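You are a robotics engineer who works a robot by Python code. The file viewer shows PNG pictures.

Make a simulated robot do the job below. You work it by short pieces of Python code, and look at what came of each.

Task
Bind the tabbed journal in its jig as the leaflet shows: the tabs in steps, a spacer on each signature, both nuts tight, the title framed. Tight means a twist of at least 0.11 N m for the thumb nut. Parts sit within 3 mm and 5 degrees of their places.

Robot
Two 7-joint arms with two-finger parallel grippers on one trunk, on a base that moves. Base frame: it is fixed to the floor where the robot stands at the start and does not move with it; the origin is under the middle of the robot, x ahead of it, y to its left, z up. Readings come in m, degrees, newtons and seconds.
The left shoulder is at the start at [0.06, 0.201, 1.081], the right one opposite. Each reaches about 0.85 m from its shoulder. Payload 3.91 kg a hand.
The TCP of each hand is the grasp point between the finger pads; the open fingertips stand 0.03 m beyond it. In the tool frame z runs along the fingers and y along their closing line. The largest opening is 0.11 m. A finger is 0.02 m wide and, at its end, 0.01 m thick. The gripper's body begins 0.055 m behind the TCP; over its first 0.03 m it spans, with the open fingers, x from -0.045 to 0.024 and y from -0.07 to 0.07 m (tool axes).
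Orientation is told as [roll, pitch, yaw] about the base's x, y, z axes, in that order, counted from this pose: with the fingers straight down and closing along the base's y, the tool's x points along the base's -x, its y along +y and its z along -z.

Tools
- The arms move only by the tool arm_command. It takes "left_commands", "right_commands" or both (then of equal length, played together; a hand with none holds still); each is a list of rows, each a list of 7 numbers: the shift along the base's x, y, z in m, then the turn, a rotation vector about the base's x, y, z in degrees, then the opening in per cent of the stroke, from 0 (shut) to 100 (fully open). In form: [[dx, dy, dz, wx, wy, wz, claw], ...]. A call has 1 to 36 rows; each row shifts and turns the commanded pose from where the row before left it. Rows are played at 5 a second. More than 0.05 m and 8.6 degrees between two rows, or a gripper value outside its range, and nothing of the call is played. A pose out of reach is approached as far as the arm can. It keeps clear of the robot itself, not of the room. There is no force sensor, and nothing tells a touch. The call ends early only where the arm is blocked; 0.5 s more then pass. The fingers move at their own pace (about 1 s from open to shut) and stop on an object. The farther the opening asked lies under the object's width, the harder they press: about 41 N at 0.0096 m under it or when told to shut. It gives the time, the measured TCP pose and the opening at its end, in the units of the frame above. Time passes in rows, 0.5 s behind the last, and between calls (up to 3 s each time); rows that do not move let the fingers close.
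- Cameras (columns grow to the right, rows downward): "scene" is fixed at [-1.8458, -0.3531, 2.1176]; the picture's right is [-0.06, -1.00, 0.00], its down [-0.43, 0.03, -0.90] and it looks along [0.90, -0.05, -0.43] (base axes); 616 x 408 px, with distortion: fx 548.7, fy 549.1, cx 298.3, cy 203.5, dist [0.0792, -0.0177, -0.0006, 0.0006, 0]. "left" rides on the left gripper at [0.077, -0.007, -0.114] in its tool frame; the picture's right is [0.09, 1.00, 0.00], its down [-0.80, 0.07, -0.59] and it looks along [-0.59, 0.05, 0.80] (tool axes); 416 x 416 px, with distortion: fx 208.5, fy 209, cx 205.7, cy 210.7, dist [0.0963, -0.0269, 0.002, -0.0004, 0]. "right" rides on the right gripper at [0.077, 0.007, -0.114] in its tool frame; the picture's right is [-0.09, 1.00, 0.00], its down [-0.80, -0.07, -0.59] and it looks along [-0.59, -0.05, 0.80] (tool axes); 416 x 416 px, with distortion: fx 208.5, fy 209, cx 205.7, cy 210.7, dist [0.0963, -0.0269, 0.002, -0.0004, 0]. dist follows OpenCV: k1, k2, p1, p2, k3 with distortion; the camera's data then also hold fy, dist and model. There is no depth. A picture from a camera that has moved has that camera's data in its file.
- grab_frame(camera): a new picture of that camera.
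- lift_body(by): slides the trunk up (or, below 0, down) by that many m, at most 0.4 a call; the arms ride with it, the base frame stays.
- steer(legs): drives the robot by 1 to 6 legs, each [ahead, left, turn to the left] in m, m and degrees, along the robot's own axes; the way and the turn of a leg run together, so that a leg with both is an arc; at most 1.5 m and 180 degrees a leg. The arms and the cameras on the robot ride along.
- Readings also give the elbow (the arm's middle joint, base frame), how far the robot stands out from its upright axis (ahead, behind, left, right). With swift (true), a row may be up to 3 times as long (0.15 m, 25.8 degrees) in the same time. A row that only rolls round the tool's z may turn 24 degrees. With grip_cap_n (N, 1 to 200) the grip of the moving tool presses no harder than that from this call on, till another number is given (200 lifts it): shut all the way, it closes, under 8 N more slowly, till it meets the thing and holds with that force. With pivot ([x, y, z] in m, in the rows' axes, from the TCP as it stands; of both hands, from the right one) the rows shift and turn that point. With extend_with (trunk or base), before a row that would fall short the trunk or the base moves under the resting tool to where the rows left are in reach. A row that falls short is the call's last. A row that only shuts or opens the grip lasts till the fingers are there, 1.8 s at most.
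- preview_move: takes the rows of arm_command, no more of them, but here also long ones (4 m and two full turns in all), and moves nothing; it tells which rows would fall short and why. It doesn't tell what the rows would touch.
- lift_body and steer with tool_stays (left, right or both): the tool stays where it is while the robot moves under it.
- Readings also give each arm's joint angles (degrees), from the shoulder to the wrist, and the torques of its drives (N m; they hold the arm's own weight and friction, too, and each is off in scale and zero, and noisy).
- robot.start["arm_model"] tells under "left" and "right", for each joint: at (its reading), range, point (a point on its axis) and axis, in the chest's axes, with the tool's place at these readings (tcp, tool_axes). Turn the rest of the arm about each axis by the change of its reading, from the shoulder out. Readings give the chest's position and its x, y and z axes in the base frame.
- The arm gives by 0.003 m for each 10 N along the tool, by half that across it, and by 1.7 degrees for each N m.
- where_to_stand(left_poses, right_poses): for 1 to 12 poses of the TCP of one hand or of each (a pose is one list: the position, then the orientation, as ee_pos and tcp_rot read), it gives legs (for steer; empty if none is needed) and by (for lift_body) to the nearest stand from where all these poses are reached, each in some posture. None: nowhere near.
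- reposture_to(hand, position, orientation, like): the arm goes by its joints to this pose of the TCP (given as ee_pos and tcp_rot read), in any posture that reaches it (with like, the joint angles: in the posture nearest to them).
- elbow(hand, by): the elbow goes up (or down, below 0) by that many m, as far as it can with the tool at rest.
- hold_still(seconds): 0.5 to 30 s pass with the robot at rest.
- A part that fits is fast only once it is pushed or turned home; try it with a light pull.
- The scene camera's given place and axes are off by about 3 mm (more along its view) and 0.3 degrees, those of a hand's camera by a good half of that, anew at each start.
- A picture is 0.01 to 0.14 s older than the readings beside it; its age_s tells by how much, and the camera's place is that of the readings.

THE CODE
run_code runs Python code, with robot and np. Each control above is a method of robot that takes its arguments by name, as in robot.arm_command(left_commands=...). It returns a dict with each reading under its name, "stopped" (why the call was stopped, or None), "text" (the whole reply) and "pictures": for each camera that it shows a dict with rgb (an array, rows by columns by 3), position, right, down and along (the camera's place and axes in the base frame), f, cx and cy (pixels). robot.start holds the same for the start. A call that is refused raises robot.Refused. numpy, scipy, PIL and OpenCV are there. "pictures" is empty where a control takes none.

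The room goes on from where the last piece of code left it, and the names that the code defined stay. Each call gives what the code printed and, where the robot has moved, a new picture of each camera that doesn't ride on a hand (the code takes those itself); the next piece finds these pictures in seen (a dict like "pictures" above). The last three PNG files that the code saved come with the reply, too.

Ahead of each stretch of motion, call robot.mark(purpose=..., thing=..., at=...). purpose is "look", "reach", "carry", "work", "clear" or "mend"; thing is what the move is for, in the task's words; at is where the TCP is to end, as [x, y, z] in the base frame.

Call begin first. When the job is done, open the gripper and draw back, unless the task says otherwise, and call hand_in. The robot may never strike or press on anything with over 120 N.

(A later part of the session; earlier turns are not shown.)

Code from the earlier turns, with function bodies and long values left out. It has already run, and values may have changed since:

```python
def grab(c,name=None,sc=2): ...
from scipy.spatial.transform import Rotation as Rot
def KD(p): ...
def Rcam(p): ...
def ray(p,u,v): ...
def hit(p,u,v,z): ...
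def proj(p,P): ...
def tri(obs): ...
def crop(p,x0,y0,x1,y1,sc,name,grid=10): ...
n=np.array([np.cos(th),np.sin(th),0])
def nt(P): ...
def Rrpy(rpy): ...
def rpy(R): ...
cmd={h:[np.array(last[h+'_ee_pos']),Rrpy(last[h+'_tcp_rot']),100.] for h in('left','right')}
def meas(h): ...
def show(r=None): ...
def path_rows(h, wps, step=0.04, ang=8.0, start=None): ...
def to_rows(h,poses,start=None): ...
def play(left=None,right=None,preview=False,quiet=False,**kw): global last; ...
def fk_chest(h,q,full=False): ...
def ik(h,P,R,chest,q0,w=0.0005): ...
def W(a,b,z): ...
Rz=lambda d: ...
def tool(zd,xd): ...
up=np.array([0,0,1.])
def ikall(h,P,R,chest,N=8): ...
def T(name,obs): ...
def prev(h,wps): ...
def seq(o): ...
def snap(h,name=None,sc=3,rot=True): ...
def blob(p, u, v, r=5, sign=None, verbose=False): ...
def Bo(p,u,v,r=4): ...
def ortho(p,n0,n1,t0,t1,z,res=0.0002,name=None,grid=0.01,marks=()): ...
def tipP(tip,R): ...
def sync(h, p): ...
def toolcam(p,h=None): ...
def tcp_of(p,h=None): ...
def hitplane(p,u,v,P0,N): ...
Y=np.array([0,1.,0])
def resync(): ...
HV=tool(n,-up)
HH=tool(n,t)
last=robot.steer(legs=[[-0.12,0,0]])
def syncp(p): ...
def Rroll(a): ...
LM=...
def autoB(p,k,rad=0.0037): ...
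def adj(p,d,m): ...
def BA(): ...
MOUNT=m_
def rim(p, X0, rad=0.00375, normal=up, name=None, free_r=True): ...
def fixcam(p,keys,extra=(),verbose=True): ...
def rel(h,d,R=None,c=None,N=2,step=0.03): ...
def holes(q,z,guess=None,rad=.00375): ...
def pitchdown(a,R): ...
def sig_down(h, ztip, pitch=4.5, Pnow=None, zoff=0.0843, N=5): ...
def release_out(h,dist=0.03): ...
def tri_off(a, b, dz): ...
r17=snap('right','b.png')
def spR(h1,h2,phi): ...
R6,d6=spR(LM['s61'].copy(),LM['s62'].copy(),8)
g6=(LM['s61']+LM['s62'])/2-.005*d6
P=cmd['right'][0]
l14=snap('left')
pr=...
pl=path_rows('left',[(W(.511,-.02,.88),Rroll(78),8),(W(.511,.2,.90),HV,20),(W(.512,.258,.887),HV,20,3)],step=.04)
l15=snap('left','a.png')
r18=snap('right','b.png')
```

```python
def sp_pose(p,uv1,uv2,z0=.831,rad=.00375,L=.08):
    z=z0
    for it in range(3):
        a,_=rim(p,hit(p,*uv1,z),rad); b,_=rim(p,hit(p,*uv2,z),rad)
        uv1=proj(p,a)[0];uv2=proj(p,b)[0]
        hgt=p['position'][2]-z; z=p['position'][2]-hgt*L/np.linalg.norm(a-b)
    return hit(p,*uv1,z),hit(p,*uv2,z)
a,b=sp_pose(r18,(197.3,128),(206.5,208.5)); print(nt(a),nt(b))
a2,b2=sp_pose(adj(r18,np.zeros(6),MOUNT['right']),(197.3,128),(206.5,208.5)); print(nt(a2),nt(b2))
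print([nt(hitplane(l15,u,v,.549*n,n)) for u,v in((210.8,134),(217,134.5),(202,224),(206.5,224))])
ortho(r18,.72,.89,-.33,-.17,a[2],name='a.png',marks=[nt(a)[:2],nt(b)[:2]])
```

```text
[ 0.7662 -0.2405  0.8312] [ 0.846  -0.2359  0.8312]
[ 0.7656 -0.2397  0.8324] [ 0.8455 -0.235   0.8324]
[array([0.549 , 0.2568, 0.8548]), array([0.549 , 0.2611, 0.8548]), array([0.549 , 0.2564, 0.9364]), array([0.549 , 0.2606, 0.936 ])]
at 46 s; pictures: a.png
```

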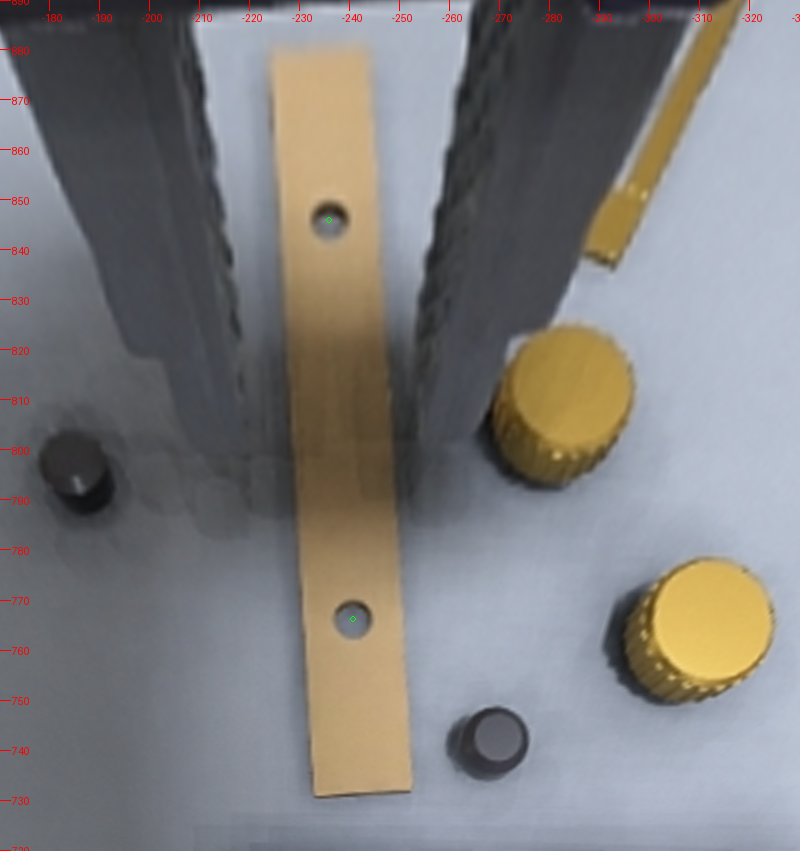

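```python
syncp(r18);syncp(l15)
R6,d6=spR(a.copy(),b.copy(),8); g6=(a+b)/2-.005*d6; g6[2]=.828
play(left=path_rows('left',[(W(.525,.2587,.8835),HV,20,2),(W(.541,.2587,.8825),HV,20,2)]),right=path_rows('right',[(tipP(g6-.006*R6[:,2],R6),R6,26,2),(tipP(g6,R6),R6,26,2)]))
l16=snap('left','a.png'); r19=snap('right','b.png')
print(nt(tcp_of(l16)[0]),nt(tcp_of(r19)[0]),nt(cmd['right'][0]))
a,b=sp_pose(r19,*proj(r19,[a,b])); print(nt(a),nt(b))
```

```text
t 47.6 stopped None
left [0.5937 0.0732 0.8816] [-176.1, -89.6, 157.6] open 0.0215 err mm [-1.7  1.6 -0.9] deg [-0.15 -0.37  0.2 ] 
   q [-21.7, 107.7, -64.3, 125.6, 26.9, -110.0, 60.5] tq [-4.29, -13.26, -4.07, 3.21, 0.86, -0.52, 0.05]
right [ 0.6782 -0.4811  0.8605] [0.1, -7.9, -15.4] open 0.0289 err mm [-0.1  0.5  2.8] deg [ 0.12  0.07 -0.03] 
   q [5.8, 78.5, 25.6, 30.8, -47.9, 69.3, 9.6] tq [-7.99, -19.84, 2.47, -4.11, 0.06, -0.15, 0.07]
[0.5399 0.2594 0.8824] [ 0.7967 -0.2395  0.859 ] [ 0.7969 -0.2387  0.8577]
[ 0.7661 -0.2402  0.8308] [ 0.846  -0.2358  0.8308]
at 48 s; pictures: scene, a.png, b.png
```

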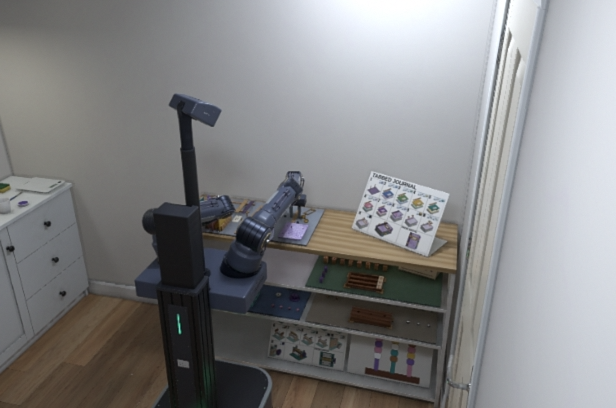

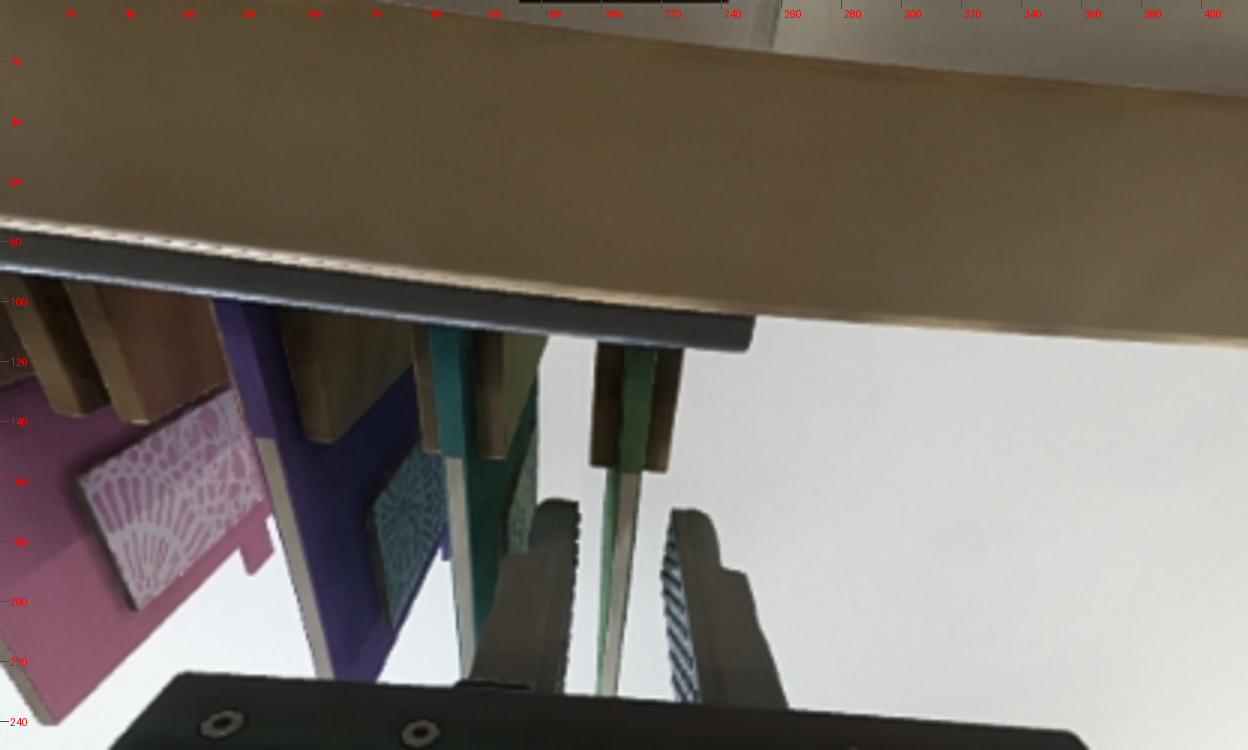

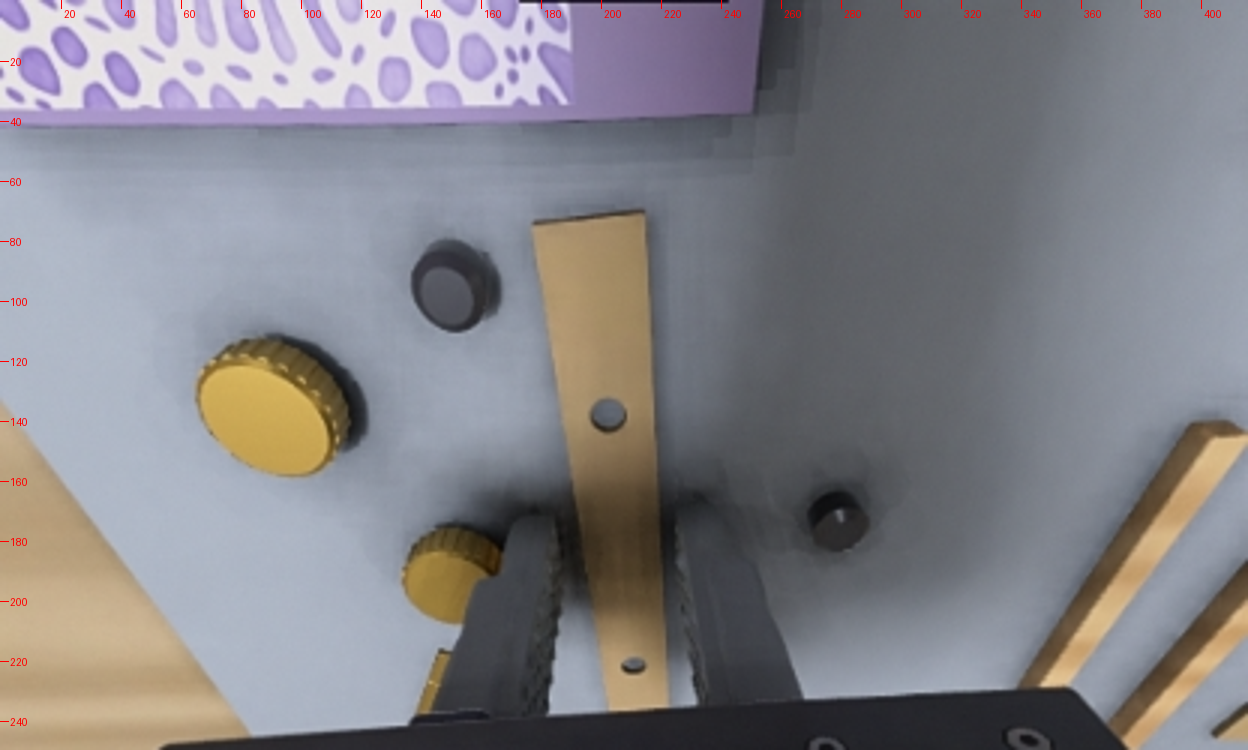

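```python
P=cmd['right'][0]-up*.0012; PL=cmd['left'][0]
play(left=[(PL,HV,20)]+[(PL,HV,0)]*6,right=[(P,R6,26)]+[(P,R6,0)]*6)
r20=snap('right'); l17=snap('left'); print(nt(tcp_of(r20)[0]),nt(tcp_of(l17)[0]))
crop(r20,150,60,260,245,5,'a.png');crop(l17,160,100,250,235,6,'b.png')
```

```text
t 49.6 stopped None
left [0.5941 0.073  0.8817] [-171.3, -89.7, 152.7] open 0.0037 err mm [-1.3  1.4 -0.8] deg [-0.14 -0.27  0.1 ] 
   q [-21.8, 107.7, -64.4, 125.5, 26.7, -109.9, 60.5] tq [-3.32, -12.5, -3.63, 2.69, 0.74, -0.28, 0.05]
right [ 0.6777 -0.481   0.8605] [0.0, -7.7, -15.3] open 0.0192 err mm [-0.6  0.6  4. ] deg [0.08 0.29 0.05] 
   q [5.7, 78.5, 25.5, 30.7, -47.9, 69.4, 9.6] tq [-7.14, -17.13, 2.27, -3.15, 0.2, -0.1, 0.09]
[ 0.7961 -0.2395  0.859 ] [0.5404 0.2593 0.8825]
at 50 s; pictures: scene, a.png, b.png
```

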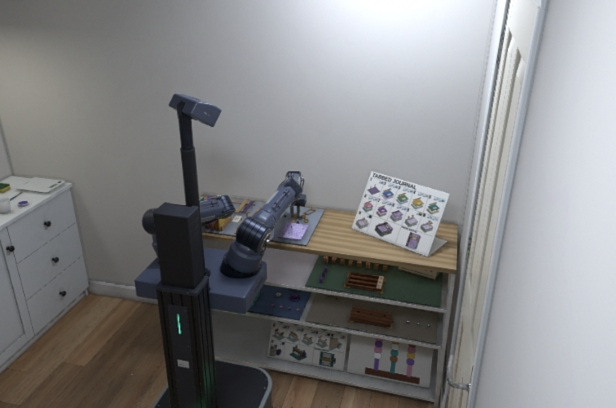

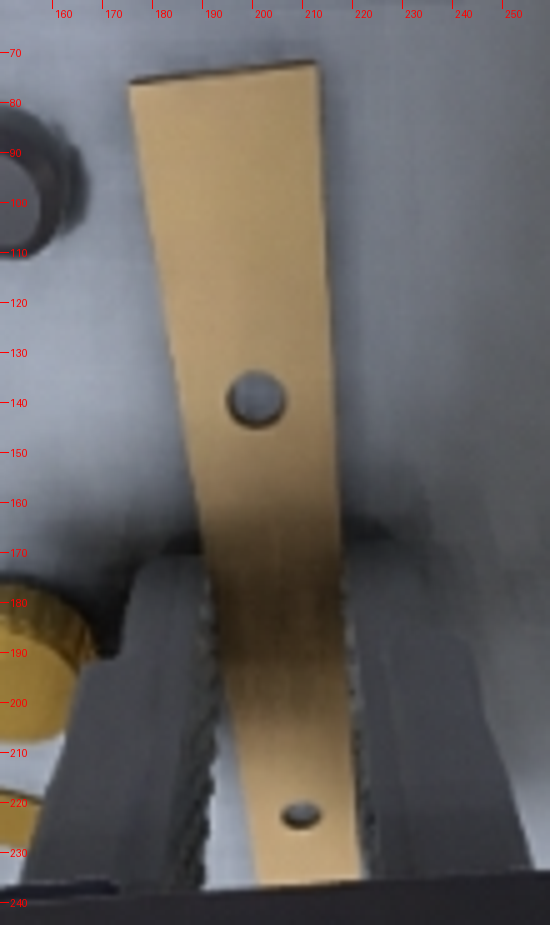

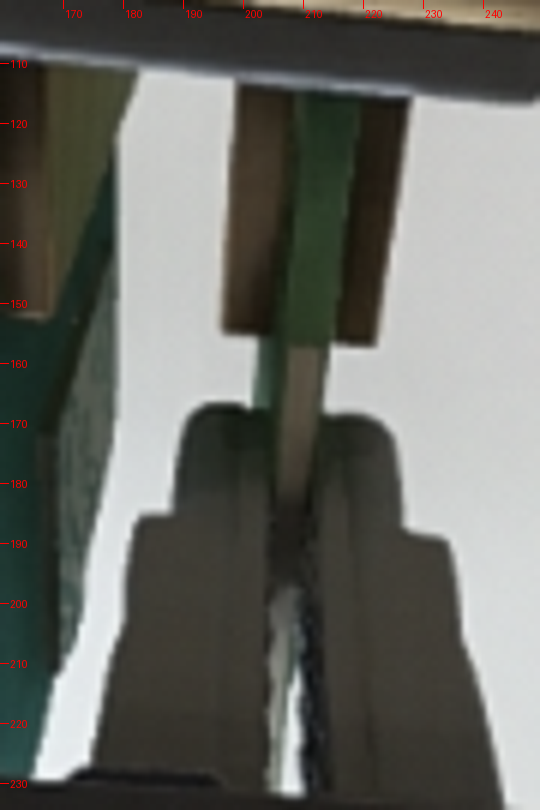

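```python
syncp(l17); syncp(r20)
def pitR(phi): return spR(np.zeros(3),n.copy(),phi)[0]
robot.mark(purpose='carry',thing='green signature',at=W(.5556,-.0614,.852).round(3).tolist())
pl=path_rows('left',[(W(.541,.259,.91),HV,0,2),(W(.55,.259,1.012),HV,0),(W(.556,.10,1.008),Rroll(65),0),(W(.5556,-.005,.965),HH,0),(W(.5556,-.056,.92),HH,0),(W(.5556,-.0605,.9025),HH,0,3)],step=0.035)
pr=path_rows('right',[(cmd['right'][0]+up*.025,None,0,3),(W(.70,-.19,.985),pitR(8),0,len(pl)-8),(W(.675,-.105,.985),pitR(8),0,5)])
play(left=pl,right=pr)
l18=snap('left','a.png'); r21=snap('right','b.png')
print(nt(tcp_of(l18)[0]),nt(tcp_of(r21)[0]))
```

```text
t 53.4 stopped None
left [ 0.56   -0.0769  1.0068] [90.0, -28.2, -108.6] open 0.0037 err mm [ 53.1 158.5 104.3] deg [-26.72   9.02   0.1 ] 
   q [-70.2, 101.1, -70.6, 139.7, 23.4, -72.0, 4.3] tq [-2.18, -12.82, -5.03, 0.64, 1.06, -0.62, 0.1]
right [ 0.6231 -0.4237  0.9564] [0.0, -7.8, -17.8] open 0.0192 err mm [  17.4 -107.8  -28.6] deg [0.06 0.19 0.9 ] 
   q [5.2, 58.2, 27.6, 59.8, -48.5, 68.3, 26.9] tq [-6.69, -17.73, 3.92, -4.51, -0.02, -0.1, 0.08]
[0.5554 0.1074 1.0075] [ 0.7259 -0.2028  0.9556]
at 53 s; pictures: scene, a.png, b.png
```

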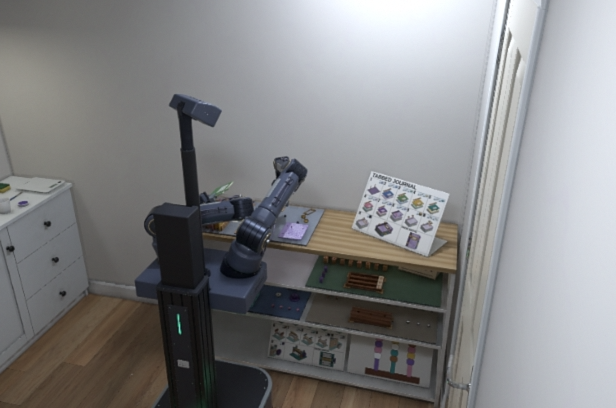

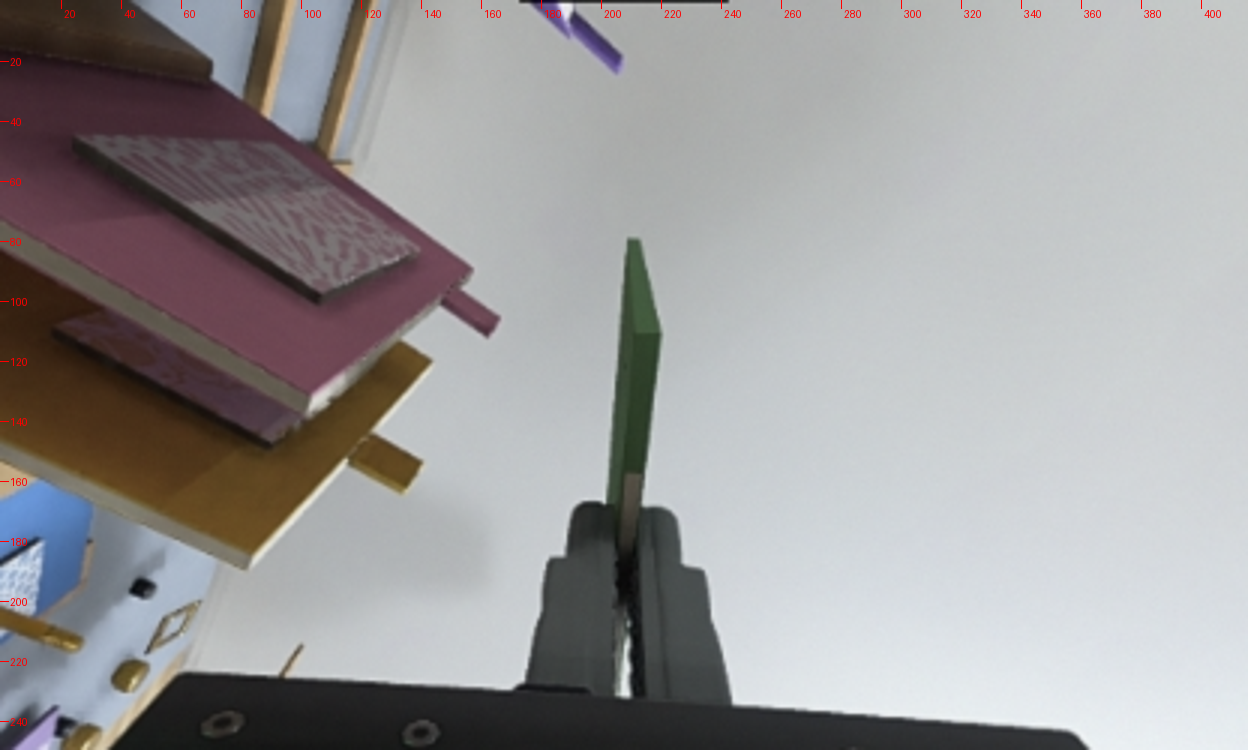

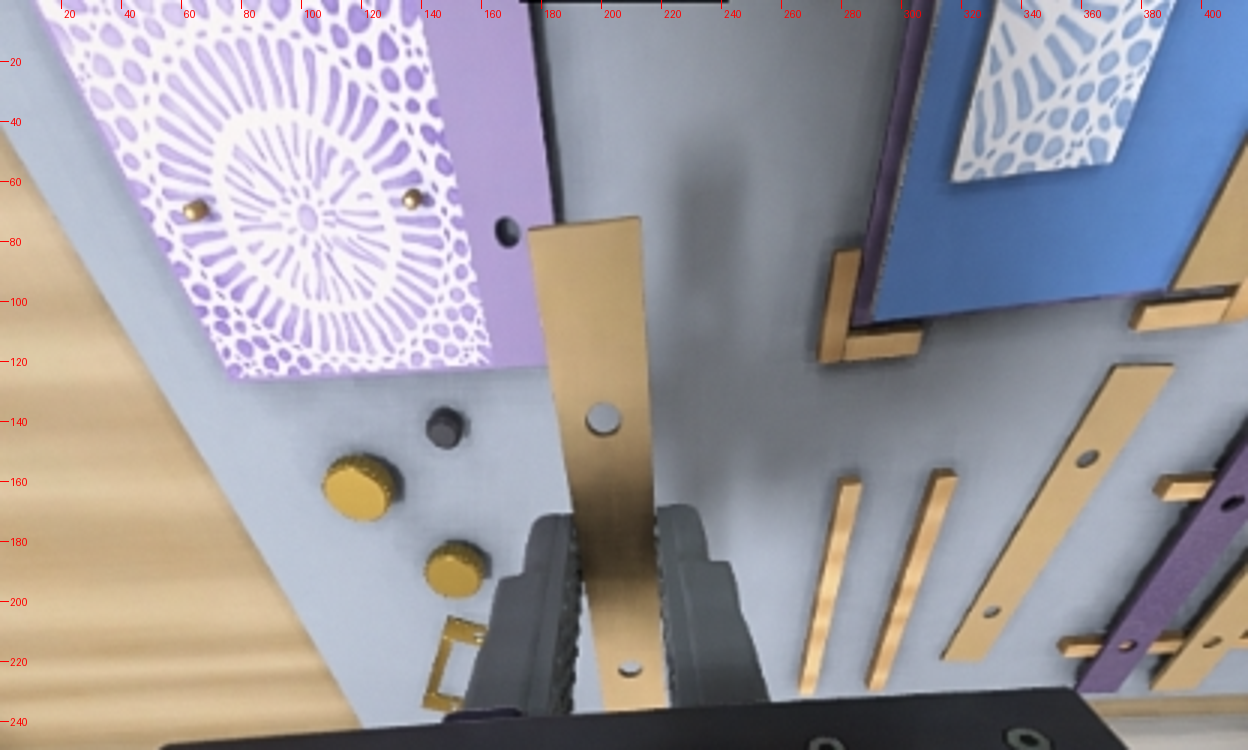

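```python
print(last['text'])
syncp(l18); syncp(r21)
pl=path_rows('left',[(W(.556,.06,1.0),Rroll(80),0),(W(.5556,-.005,.965),HH,0),(W(.5556,-.056,.92),HH,0),(W(.5556,-.0605,.9025),HH,0,3)],step=0.035)
play(left=pl,preview=True)
```

```text
clock: 53.4
left_ee_pos: [0.56, -0.0769, 1.0068]
left_tcp_rot: [90.0, -28.2, -108.6]
left_opening: 0.0037
left_joint angles: [-70.2, 101.1, -70.6, 139.7, 23.4, -72.0, 4.3]
left_joint torques: [-2.18, -12.82, -5.03, 0.64, 1.06, -0.62, 0.1]
left_elbow: [0.1866, -0.2364, 1.1272]
left hand out of reach, approached as far as the arm can: row 14 (row 14: the arm would meet the other arm; short by 0.008 m and 3.0 degrees)
right_ee_pos: [0.6231, -0.4237, 0.9564]
right_tcp_rot: [0.0, -7.8, -17.8]
right_opening: 0.0192
right_joint angles: [5.2, 58.2, 27.6, 59.8, -48.5, 68.3, 26.9]
right_joint torques: [-6.69, -17.73, 3.92, -4.51, -0.02, -0.1, 0.08]
right_elbow: [0.2962, -0.4541, 1.2428]
left joints allow a turn about the tool's z of: [0.0, -350.0]
right joints allow a turn about the tool's z of: [40.0, -200.0]
trunk travel left (down, up): [-0.525, 0.065]
robot x, y, heading: [0.0626, -0.0724, -18.9]
stands out: [0.683, 0.287, 0.291, 0.368]
chest position: [0.0619, -0.0742, 1.0812]
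chest axes: [[0.9463, -0.3233, -0.0023], [0.3233, 0.9463, 0.0008], [0.0019, -0.0015, 1.0]]
every row is in reach
at 53 s; pictures: scene
```

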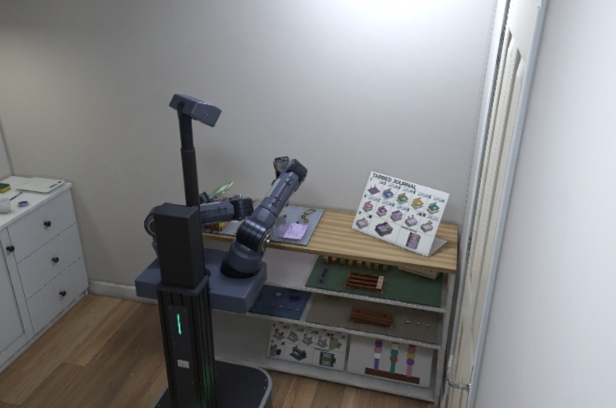

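```python
_play=play
def play(left=None,right=None,preview=False,check=True,**kw):
    if not preview and check:
        import io,contextlib
        with contextlib.redirect_stdout(io.StringIO()): r=_play(left,right,preview=True)
        if 'every row is in reach' not in r['text']: print(r['text']); raise RuntimeError('preview short')
    r=_play(left,right,preview=preview,**kw)
    if not preview and 'out of reach' in r['text']:
        print([l for l in r['text'].split('\n') if 'out of reach' in l]); resync(); raise RuntimeError('fell short')
    return r
pr=path_rows('right',[(W(.70,-.19,.985),pitR(8),0,len(pl)-5),(W(.675,-.105,.985),pitR(8),0,5)])
play(left=pl,right=pr,preview=True)
play(left=pl+path_rows('left',[(W(.5556,-.0605,.85),HH,0)],start=pl[-1]),right=pr+path_rows('right',[(W(.63,-.02,.93),pitR(8),0)],start=pr[-1]),preview=True)
```

```text
every row is in reach
every row is in reach
at 53 s; pictures: scene
```

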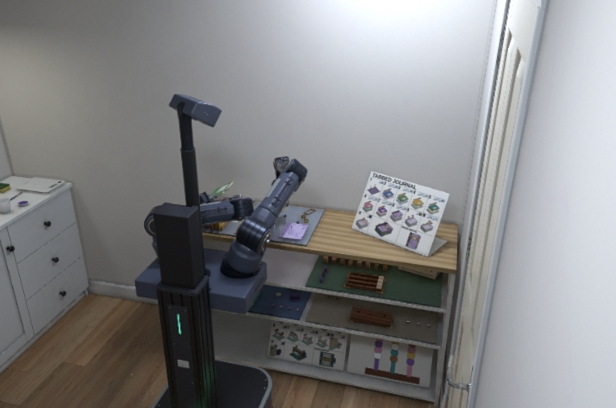

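```python
play(left=pl,right=pr)
l18=snap('left','a.png'); r21=snap('right','b.png')
print(nt(tcp_of(l18)[0]),nt(tcp_of(r21)[0]),last['left_elbow'])
def sig_check(lp,rp,keys,name='c.png',top=0.0023):
    q=fixcam(rp,keys); zs=tcp_of(lp)[0][2]+top
    H=holes(q,zs)
    ortho(q,.58,.70,-.06,.01,zs,res=.00015,name=name,marks=[list(nt(LM[k])[:2])+[.00275] for k in('p1','p2')]+[list(nt(h)[:2])+[.0038] for h in H])
    return q,H
q,H=sig_check(l18,r21,'c1 c2 k1 k2 st1 s31')
```

```text
t 56.5 stopped None
left [ 0.507  -0.236   0.9023] [89.9, -0.2, -108.8] open 0.0037 err mm [ 0.1 -0.6 -0.2] deg [-0.16  0.16 -0.1 ] 
   q [-71.2, 91.3, -33.2, 115.9, 57.1, -71.4, -71.5] tq [-2.8, -14.81, -3.45, -0.36, 0.49, -1.28, 0.01]
right [ 0.6051 -0.3151  0.9866] [0.0, -8.3, -18.7] open 0.0192 err mm [-0.6  0.8  1.6] deg [-0.1  -0.28 -0.  ] 
   q [-4.6, 54.4, 27.9, 69.0, -48.3, 68.5, 42.1] tq [-5.82, -16.32, 4.32, -5.01, 0.02, -0.08, 0.04]
[ 0.5558 -0.0611  0.9027] [ 0.6747 -0.1053  0.9853] [0.1879, -0.2219, 1.1833]
fix [-0.  -0.2  0.8  0.7  0.1 -0.1] res [-0.1 -0.   0.1  0.1  0.  -0.  -0.   0.1  0.1 -0.1 -0.1  0. ]
p1 hole [ 0.5998 -0.0199  0.905 ] r 3.81 to post mm [ 0.  -0.1]
p2 hole [ 0.6796 -0.02    0.905 ] r 3.8 to post mm [ 0.2 -0.2]
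spacing 0.0798
at 56 s; pictures: scene, a.png, b.png, c.png
```

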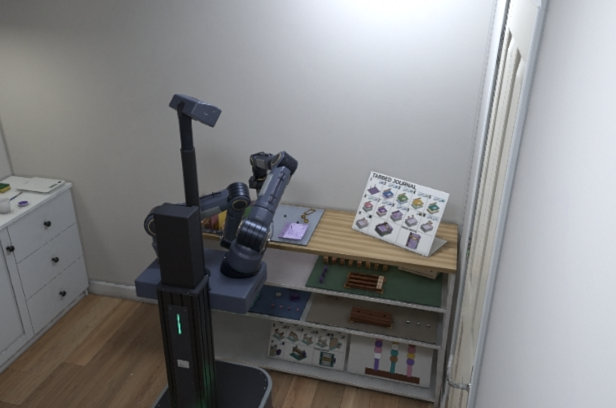

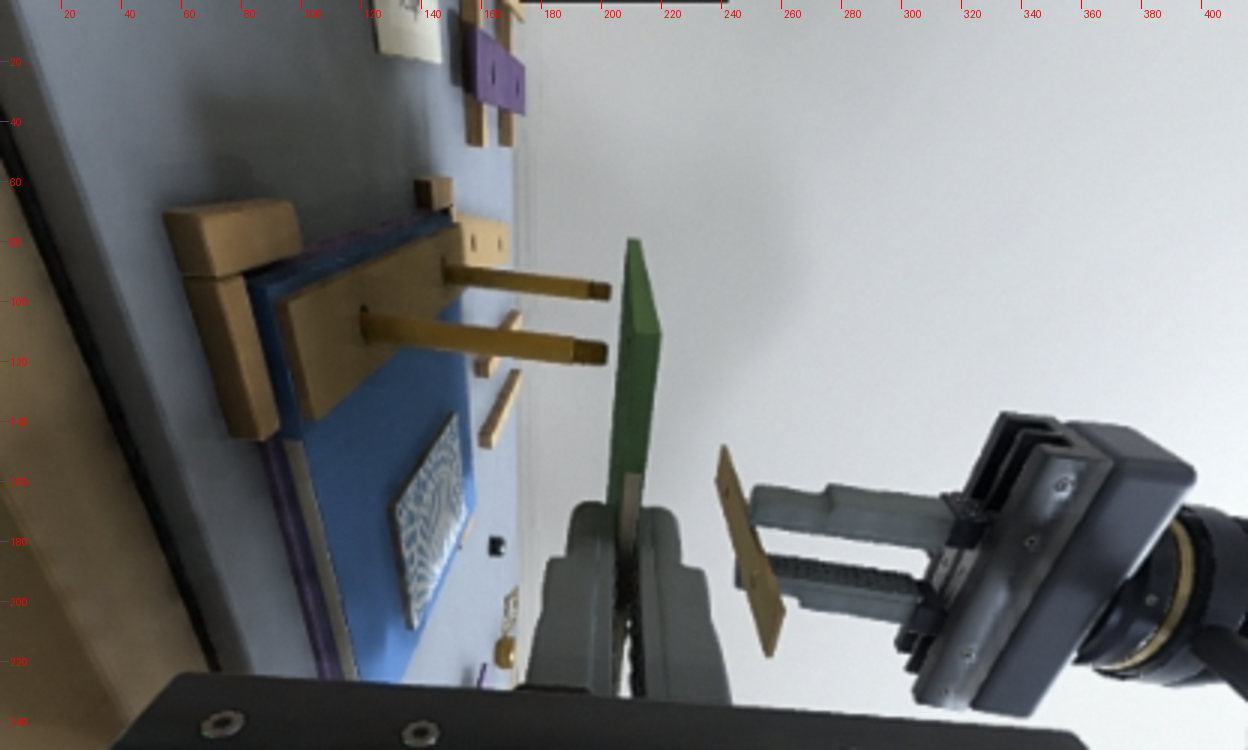

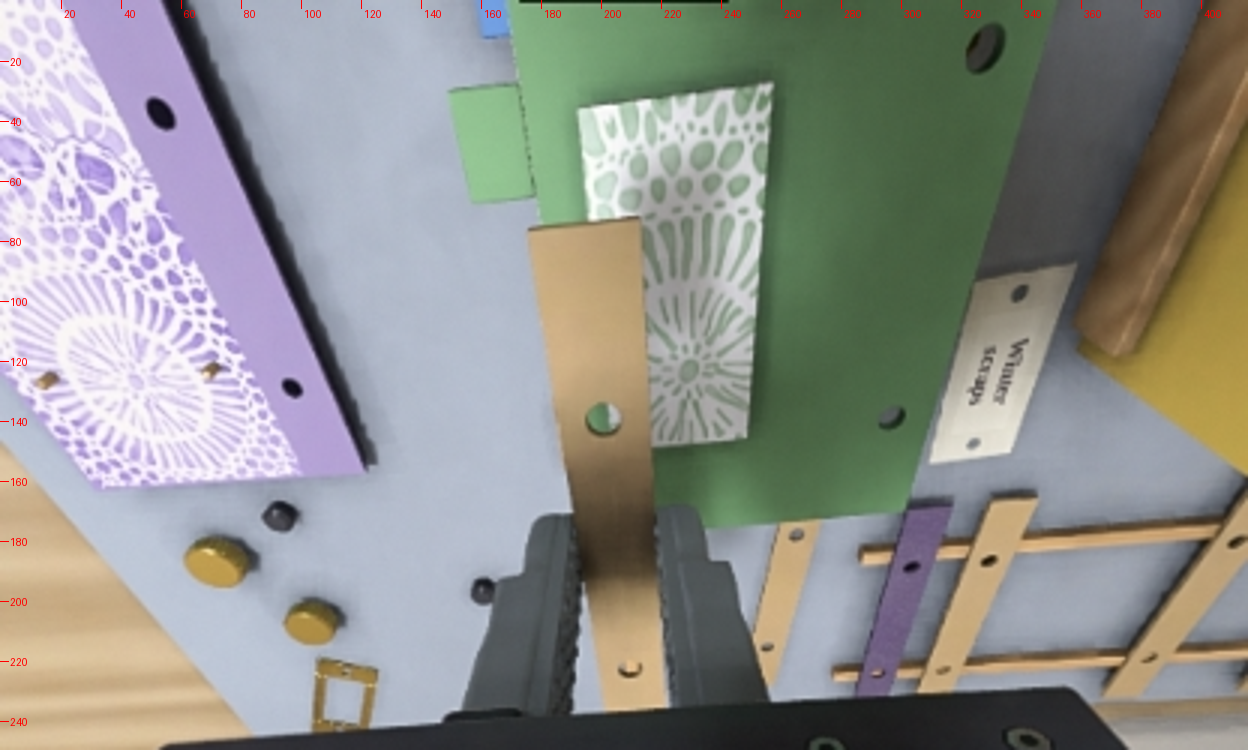

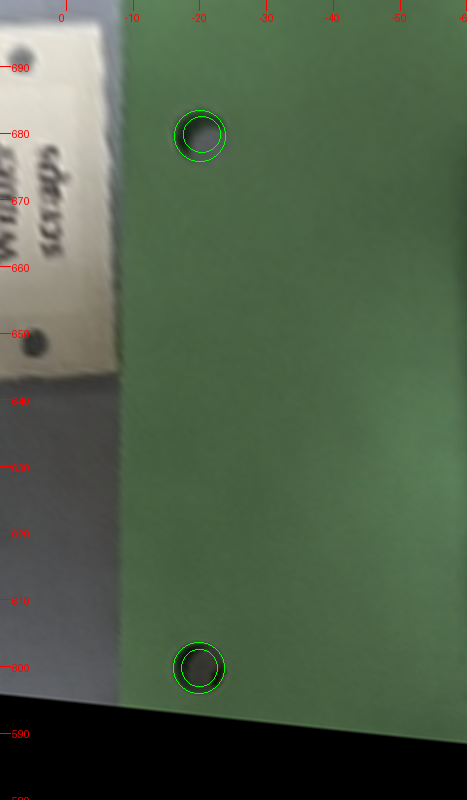

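```python
def sig_thread(h,lp,corr,ztip,pitch=4.5,zoff=0.0843):
    P,R,c=cmd[h]; Pn=tcp_of(lp)[0]
    d1=corr+up*(0.8965+.001-Pn[2]); d2=corr+up*(0.888-Pn[2])
    ps=path_rows(h,[(P+d1,None,None,2),(P+d2,None,None,2)])
    keep=list(cmd[h]); cmd[h]=list(ps[-1]); ps+=sig_down(h,ztip,pitch,Pn+d2,zoff,N=max(3,int((0.888-ztip)/.012)+2)); cmd[h]=keep
    return ps
play(left=sig_thread('left',l18,W(0,-.0001,0),0.8555))
l19=snap('left','a.png'); print(nt(tcp_of(l19)[0]))
```

```text
t 58.6 stopped None
left [ 0.507  -0.2364  0.8575] [85.5, -0.1, -108.7] open 0.0037 err mm [-0.1 -0.8 -0.2] deg [-0.09  0.03 -0.  ] 
   q [-67.1, 94.2, -29.9, 112.4, 56.0, -71.2, -72.5] tq [-2.51, -15.28, -3.26, -0.28, 0.45, -1.38, 0.02]
right [ 0.6055 -0.3153  0.9867] [0.0, -8.1, -18.8] open 0.0192 err mm [-0.2  0.6  1.7] deg [-0.03 -0.09 -0.1 ] 
   q [-4.6, 54.3, 28.0, 68.8, -48.1, 68.7, 42.0] tq [-6.23, -16.43, 4.06, -4.61, -0.05, -0.09, 0.08]
[ 0.5573 -0.061   0.8574]
at 59 s; pictures: scene, a.png
```

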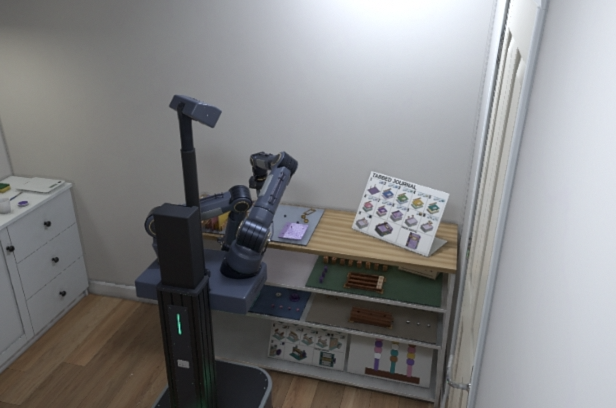

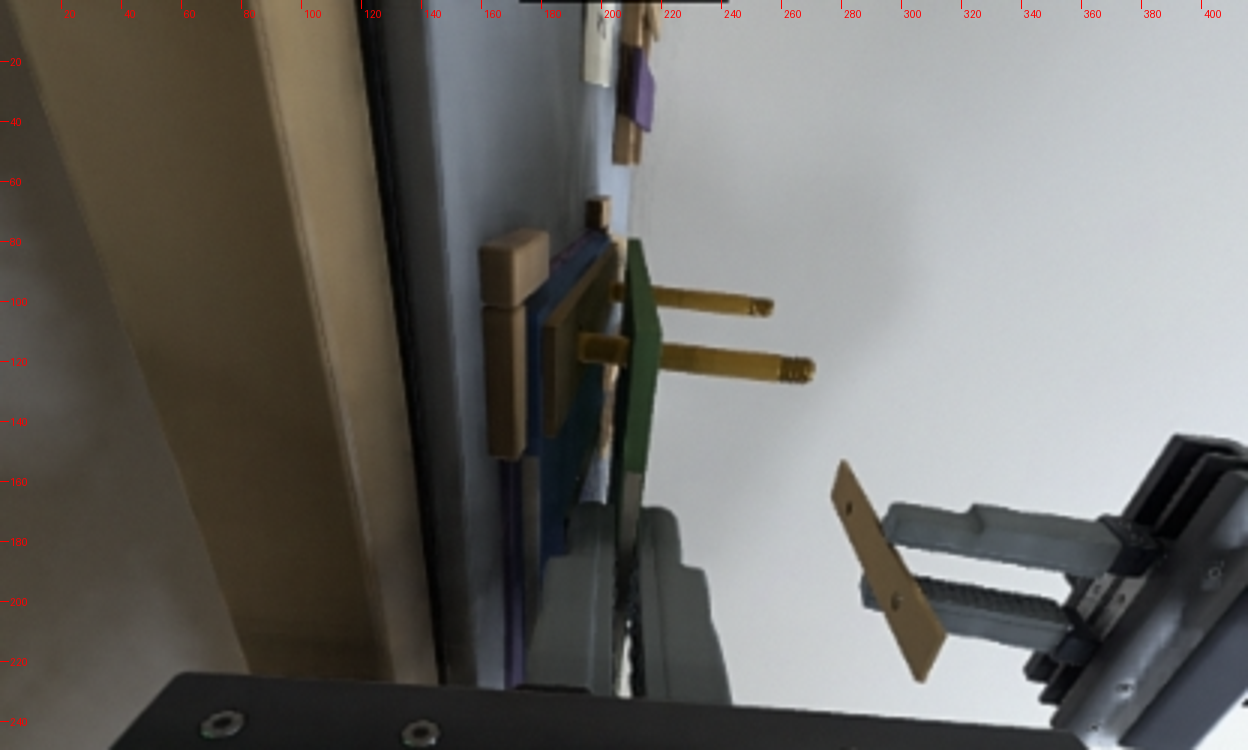

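```python
robot.mark(purpose='clear',thing='green signature',at=W(.526,-.061,.858).round(3).tolist())
def release_out(h,dist=0.03,dz=0.):
    P,R,c=cmd[h]; P=P-up*dz
    return [(P,R,c),(P,R,8.),(P,R,8.),(P,R,8.)]+path_rows(h,[(P-R[:,2]*dist+up*.0005,R,8.,4)],start=(P,R,8.))
play(left=release_out('left',dz=.002))
l20=snap('left','a.png'); r22=snap('right','b.png')
def inhand(pg,pnow,z,uv1,uv2,rad=.00375):
    # holes of a flat part in the tool frame: its plane from the grasp picture, pixels from the current one
    Pg,Rg=tcp_of(pg); N=Rg.T@up; P0=Rg.T@(np.array([Pg[0],Pg[1],z])-Pg); tc=toolcam(pnow); out=[]
    for uv in(uv1,uv2):
        X0=hitplane(tc,*uv,P0,N); c,r=rim(tc,X0,rad,normal=N); out.append(c)
    print('in hand',out,np.linalg.norm(out[0]-out[1]).round(4)); return out
ih=inhand(r20,r22,.8308,(200.7,139.5),(209.5,222.5))
Pr,Rr=tcp_of(r22); ql=adj(l20,np.zeros(6),MOUNT['left']); print(proj(ql,[Pr+Rr@x-up*.0025 for x in ih]))
crop(l20,250,130,340,230,10,'c.png',5)
```

```text
t 60.7 stopped None
left [ 0.4774 -0.2256  0.8578] [85.5, 0.0, -108.7] open 0.0095 err mm [-1.4  0.4 -0.7] deg [0. 0. 0.] 
   q [-68.5, 94.0, -25.4, 115.8, 58.8, -75.5, -72.4] tq [-2.2, -15.22, -3.28, 0.68, 0.25, -1.2, 0.11]
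right [ 0.6056 -0.3153  0.9864] [0.0, -8.2, -18.8] open 0.0192 err mm [-0.1  0.6  1.4] deg [-0.06 -0.19 -0.1 ] 
   q [-4.5, 54.5, 27.9, 68.9, -48.3, 68.4, 42.1] tq [-6.16, -16.8, 4.15, -4.52, -0.01, -0.01, 0.07]
in hand [array([ 0.0337, -0.0001,  0.0238]), array([-0.0463, -0.0002,  0.0349])] 0.0808
[[288.9618 189.1149]
 [276.5209 162.8179]]
at 61 s; pictures: scene, a.png, b.png, c.png
```

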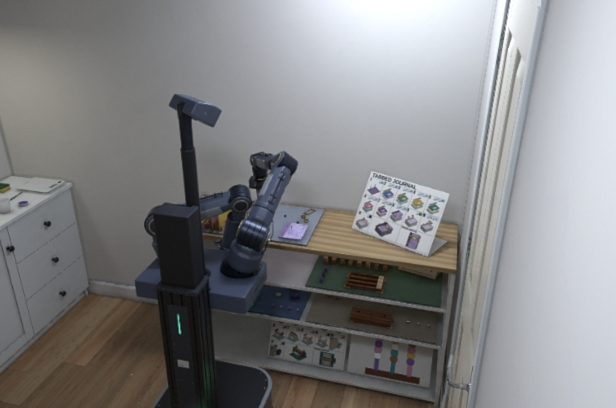

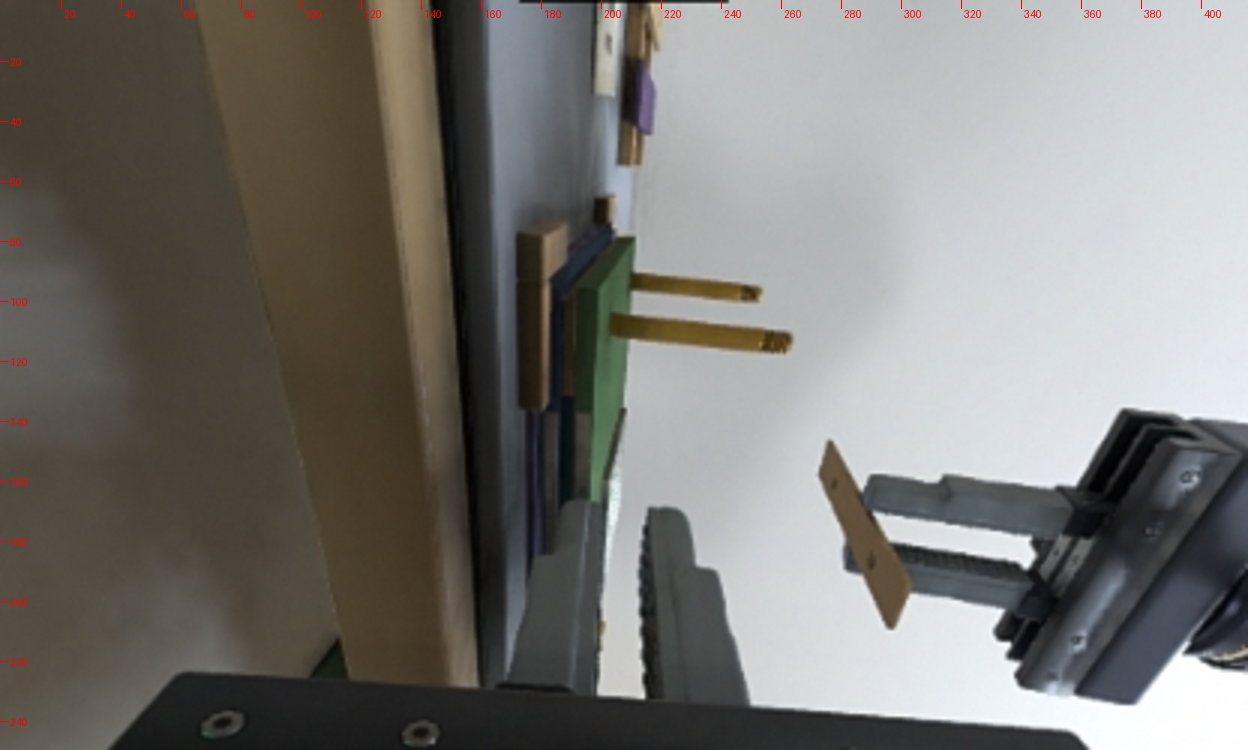

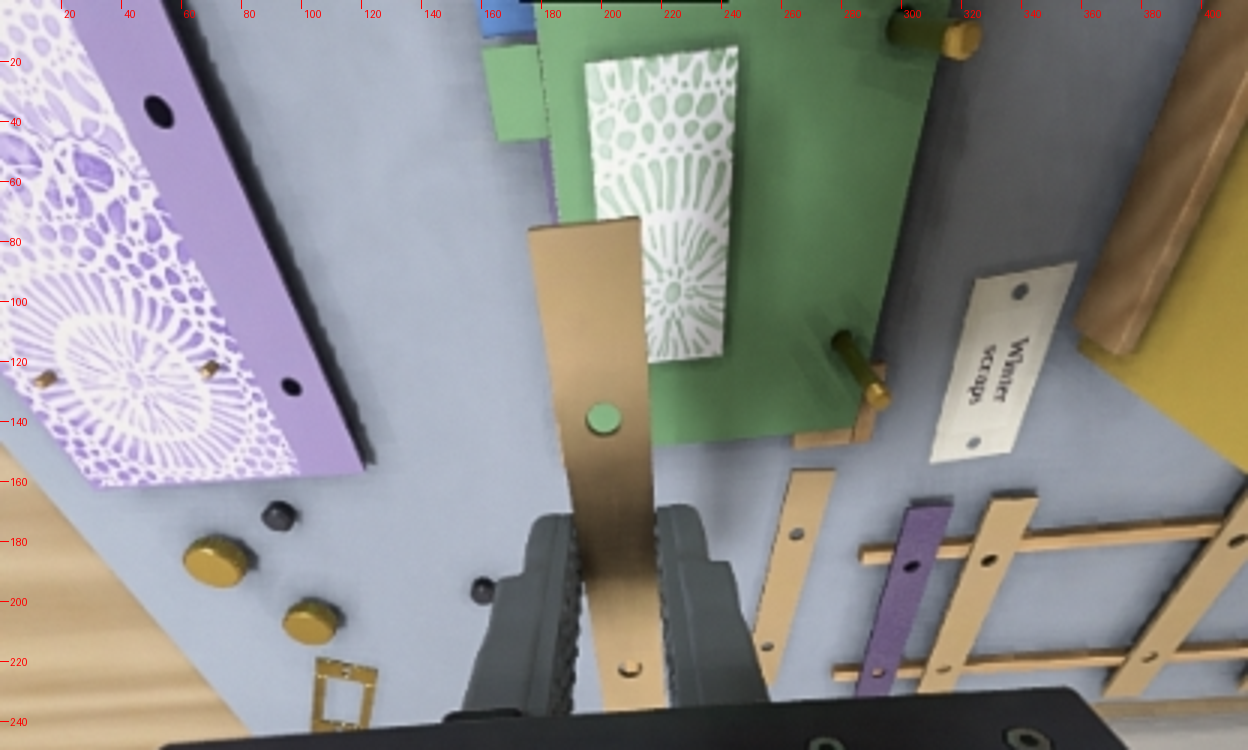

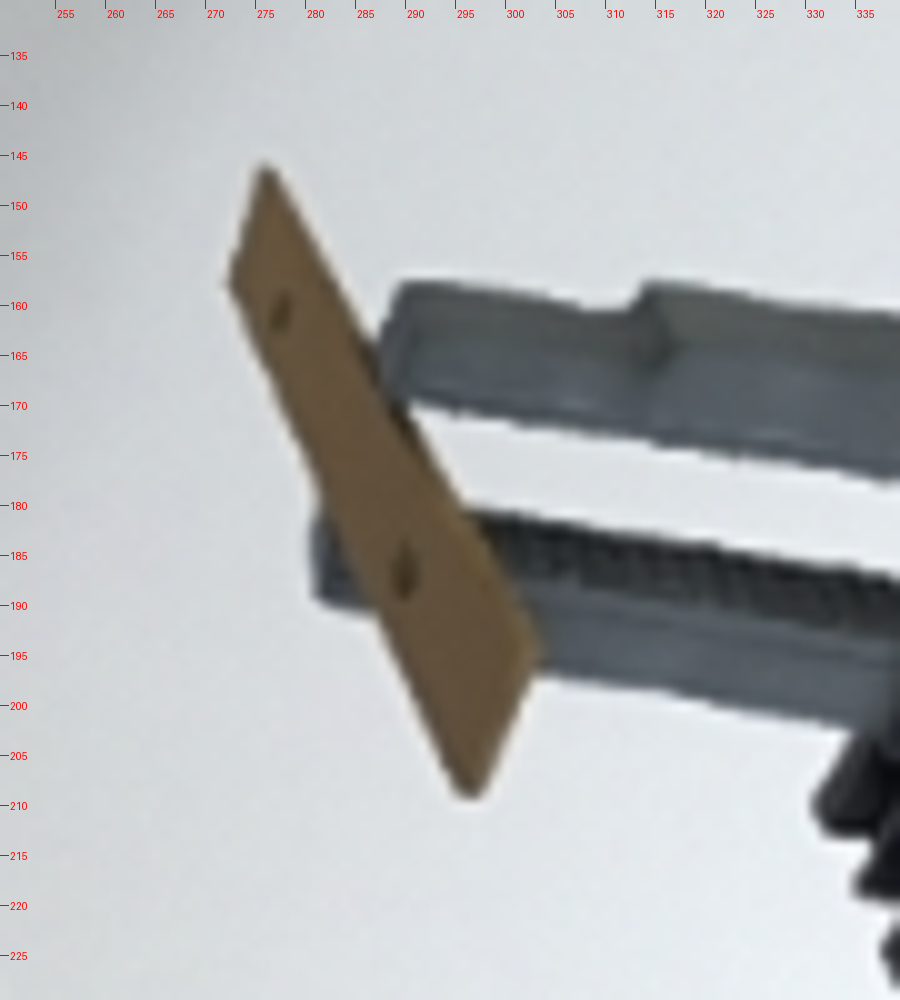

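```python
P1N={'right':W(.5990,-.0208,.8937)}
def sp_target(h,ih,above=.003):
    d=ih[1]-ih[0]; d/=np.linalg.norm(d); y=np.cross(np.cross(d,Y),d); y/=np.linalg.norm(y)
    A=np.array([d,y,np.cross(d,y)]).T; nn=LM['p2']-LM['p1'];nn[2]=0;nn/=np.linalg.norm(nn); Bm=np.array([nn,np.cross(up,nn),up]).T
    R=Bm@A.T; return P1N[h]+up*(.0025+above)-R@ih[0],R
syncp(r22)
Pt,Rt=sp_target('right',ih); print(nt(Pt),rpy(Rt))
robot.mark(purpose='carry',thing='spacer',at=(Pt-up*.05).round(3).tolist())
play(right=path_rows('right',[(Pt+W(.003,-.008,.016),Rt,0),(Pt+W(-.0005,-.001,0),Rt,0,3)],step=0.03))
l21=snap('left'); r23=snap('right')
crop(l21,230,70,320,140,11,'b.png',5);crop(r23,180,120,230,235,9,'a.png',5)
print(nt(tcp_of(r23)[0]-Pt),Rot.from_matrix(tcp_of(r23)[1]@Rt.T).as_rotvec(degrees=True))
```

```text
[ 0.6291 -0.0208  0.9274] [  0.      -7.9112 -18.8469]
t 62.8 stopped None
left [ 0.4778 -0.2255  0.858 ] [85.5, 0.0, -108.7] open 0.0095 err mm [-1.   0.5 -0.5] deg [0. 0. 0.] 
   q [-68.6, 93.6, -25.5, 116.1, 58.7, -75.4, -72.4] tq [-2.35, -15.2, -2.38, 0.51, 0.31, -1.14, 0.04]
right [ 0.5865 -0.2211  0.9286] [-0.1, -8.1, -18.8] open 0.0192 err mm [-2.   1.1  1.2] deg [-0.15 -0.15  0.03] 
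   q [-5.8, 64.0, 38.8, 75.3, -63.1, 68.1, 61.2] tq [-6.31, -16.77, 4.89, -3.4, -0.13, -0.13, 0.1]
[-0.0008 -0.0014  0.0009] [-0.0795 -0.2698 -0.0085]
at 63 s; pictures: scene, b.png, a.png
```

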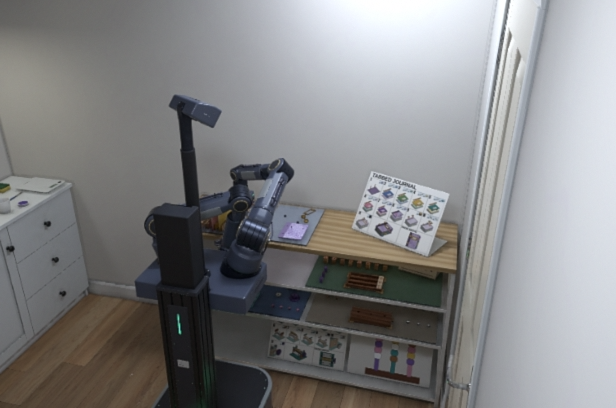

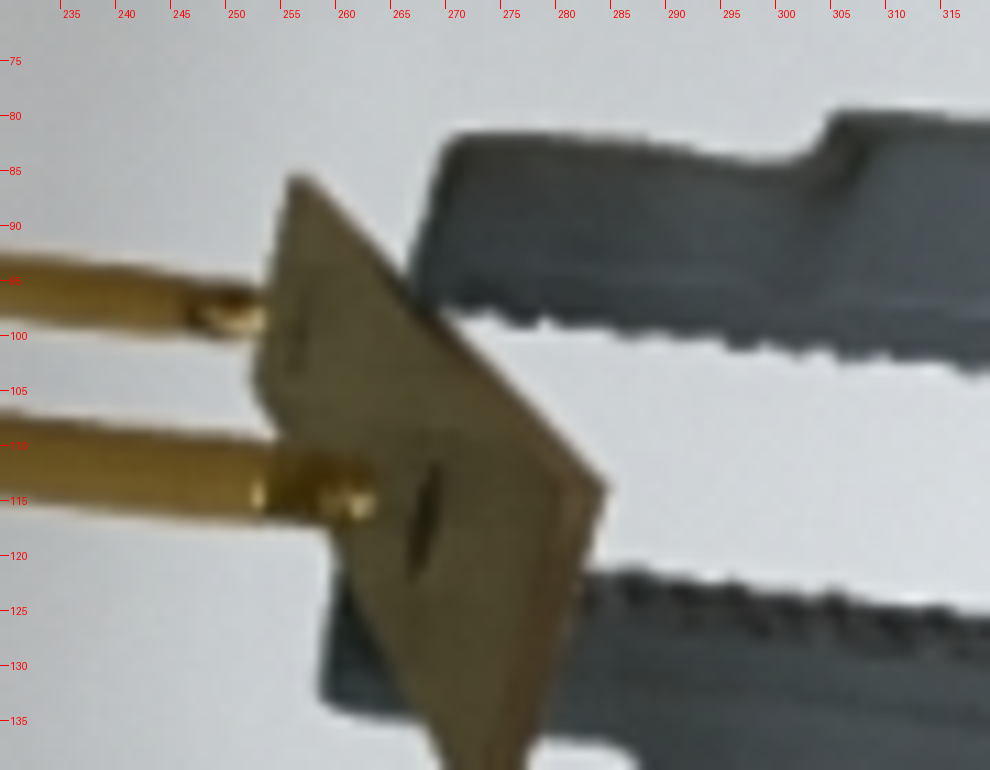

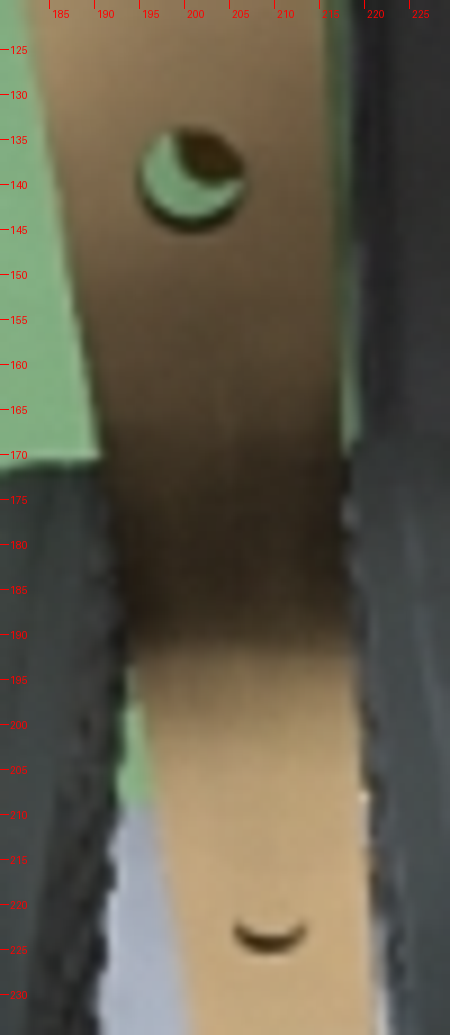

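```python
def sp_off(p,ih,uvpost,h='right'):
    P,R=tcp_of(p); h1=P+R@ih[0]; pp=hit(p,*uvpost,P1N[h][2]); print('post',nt(pp),'hole',nt(h1),'off mm',(nt(pp-h1)*1000).round(1)); return pp-h1
o=sp_off(r23,ih,(203.2,135.9))
def side_off(lp,p1uv,p2uv,h1uv,h2uv):
    ql=fixcam(lp,'',[('p1',p1uv),('p2',p2uv)],verbose=False)
    for k,uv in(('p1',h1uv),('p2',h2uv)): print(k,'side off',(nt(LM[k]-hitplane(ql,*uv,LM[k],n))*1000).round(1))
side_off(l21,(263.8,113.9),(253.7,98.1),(268.2,116.8),(256.7,100))
```

```text
post [ 0.5994 -0.0207  0.8937] hole [ 0.5983 -0.0222  0.9   ] off mm [ 1.1  1.5 -6.3]
p1 side off [ 0.   1.6 -3.9]
p2 side off [ 0.   1.6 -3.8]
at 63 s; pictures: none, as the robot has not moved
```

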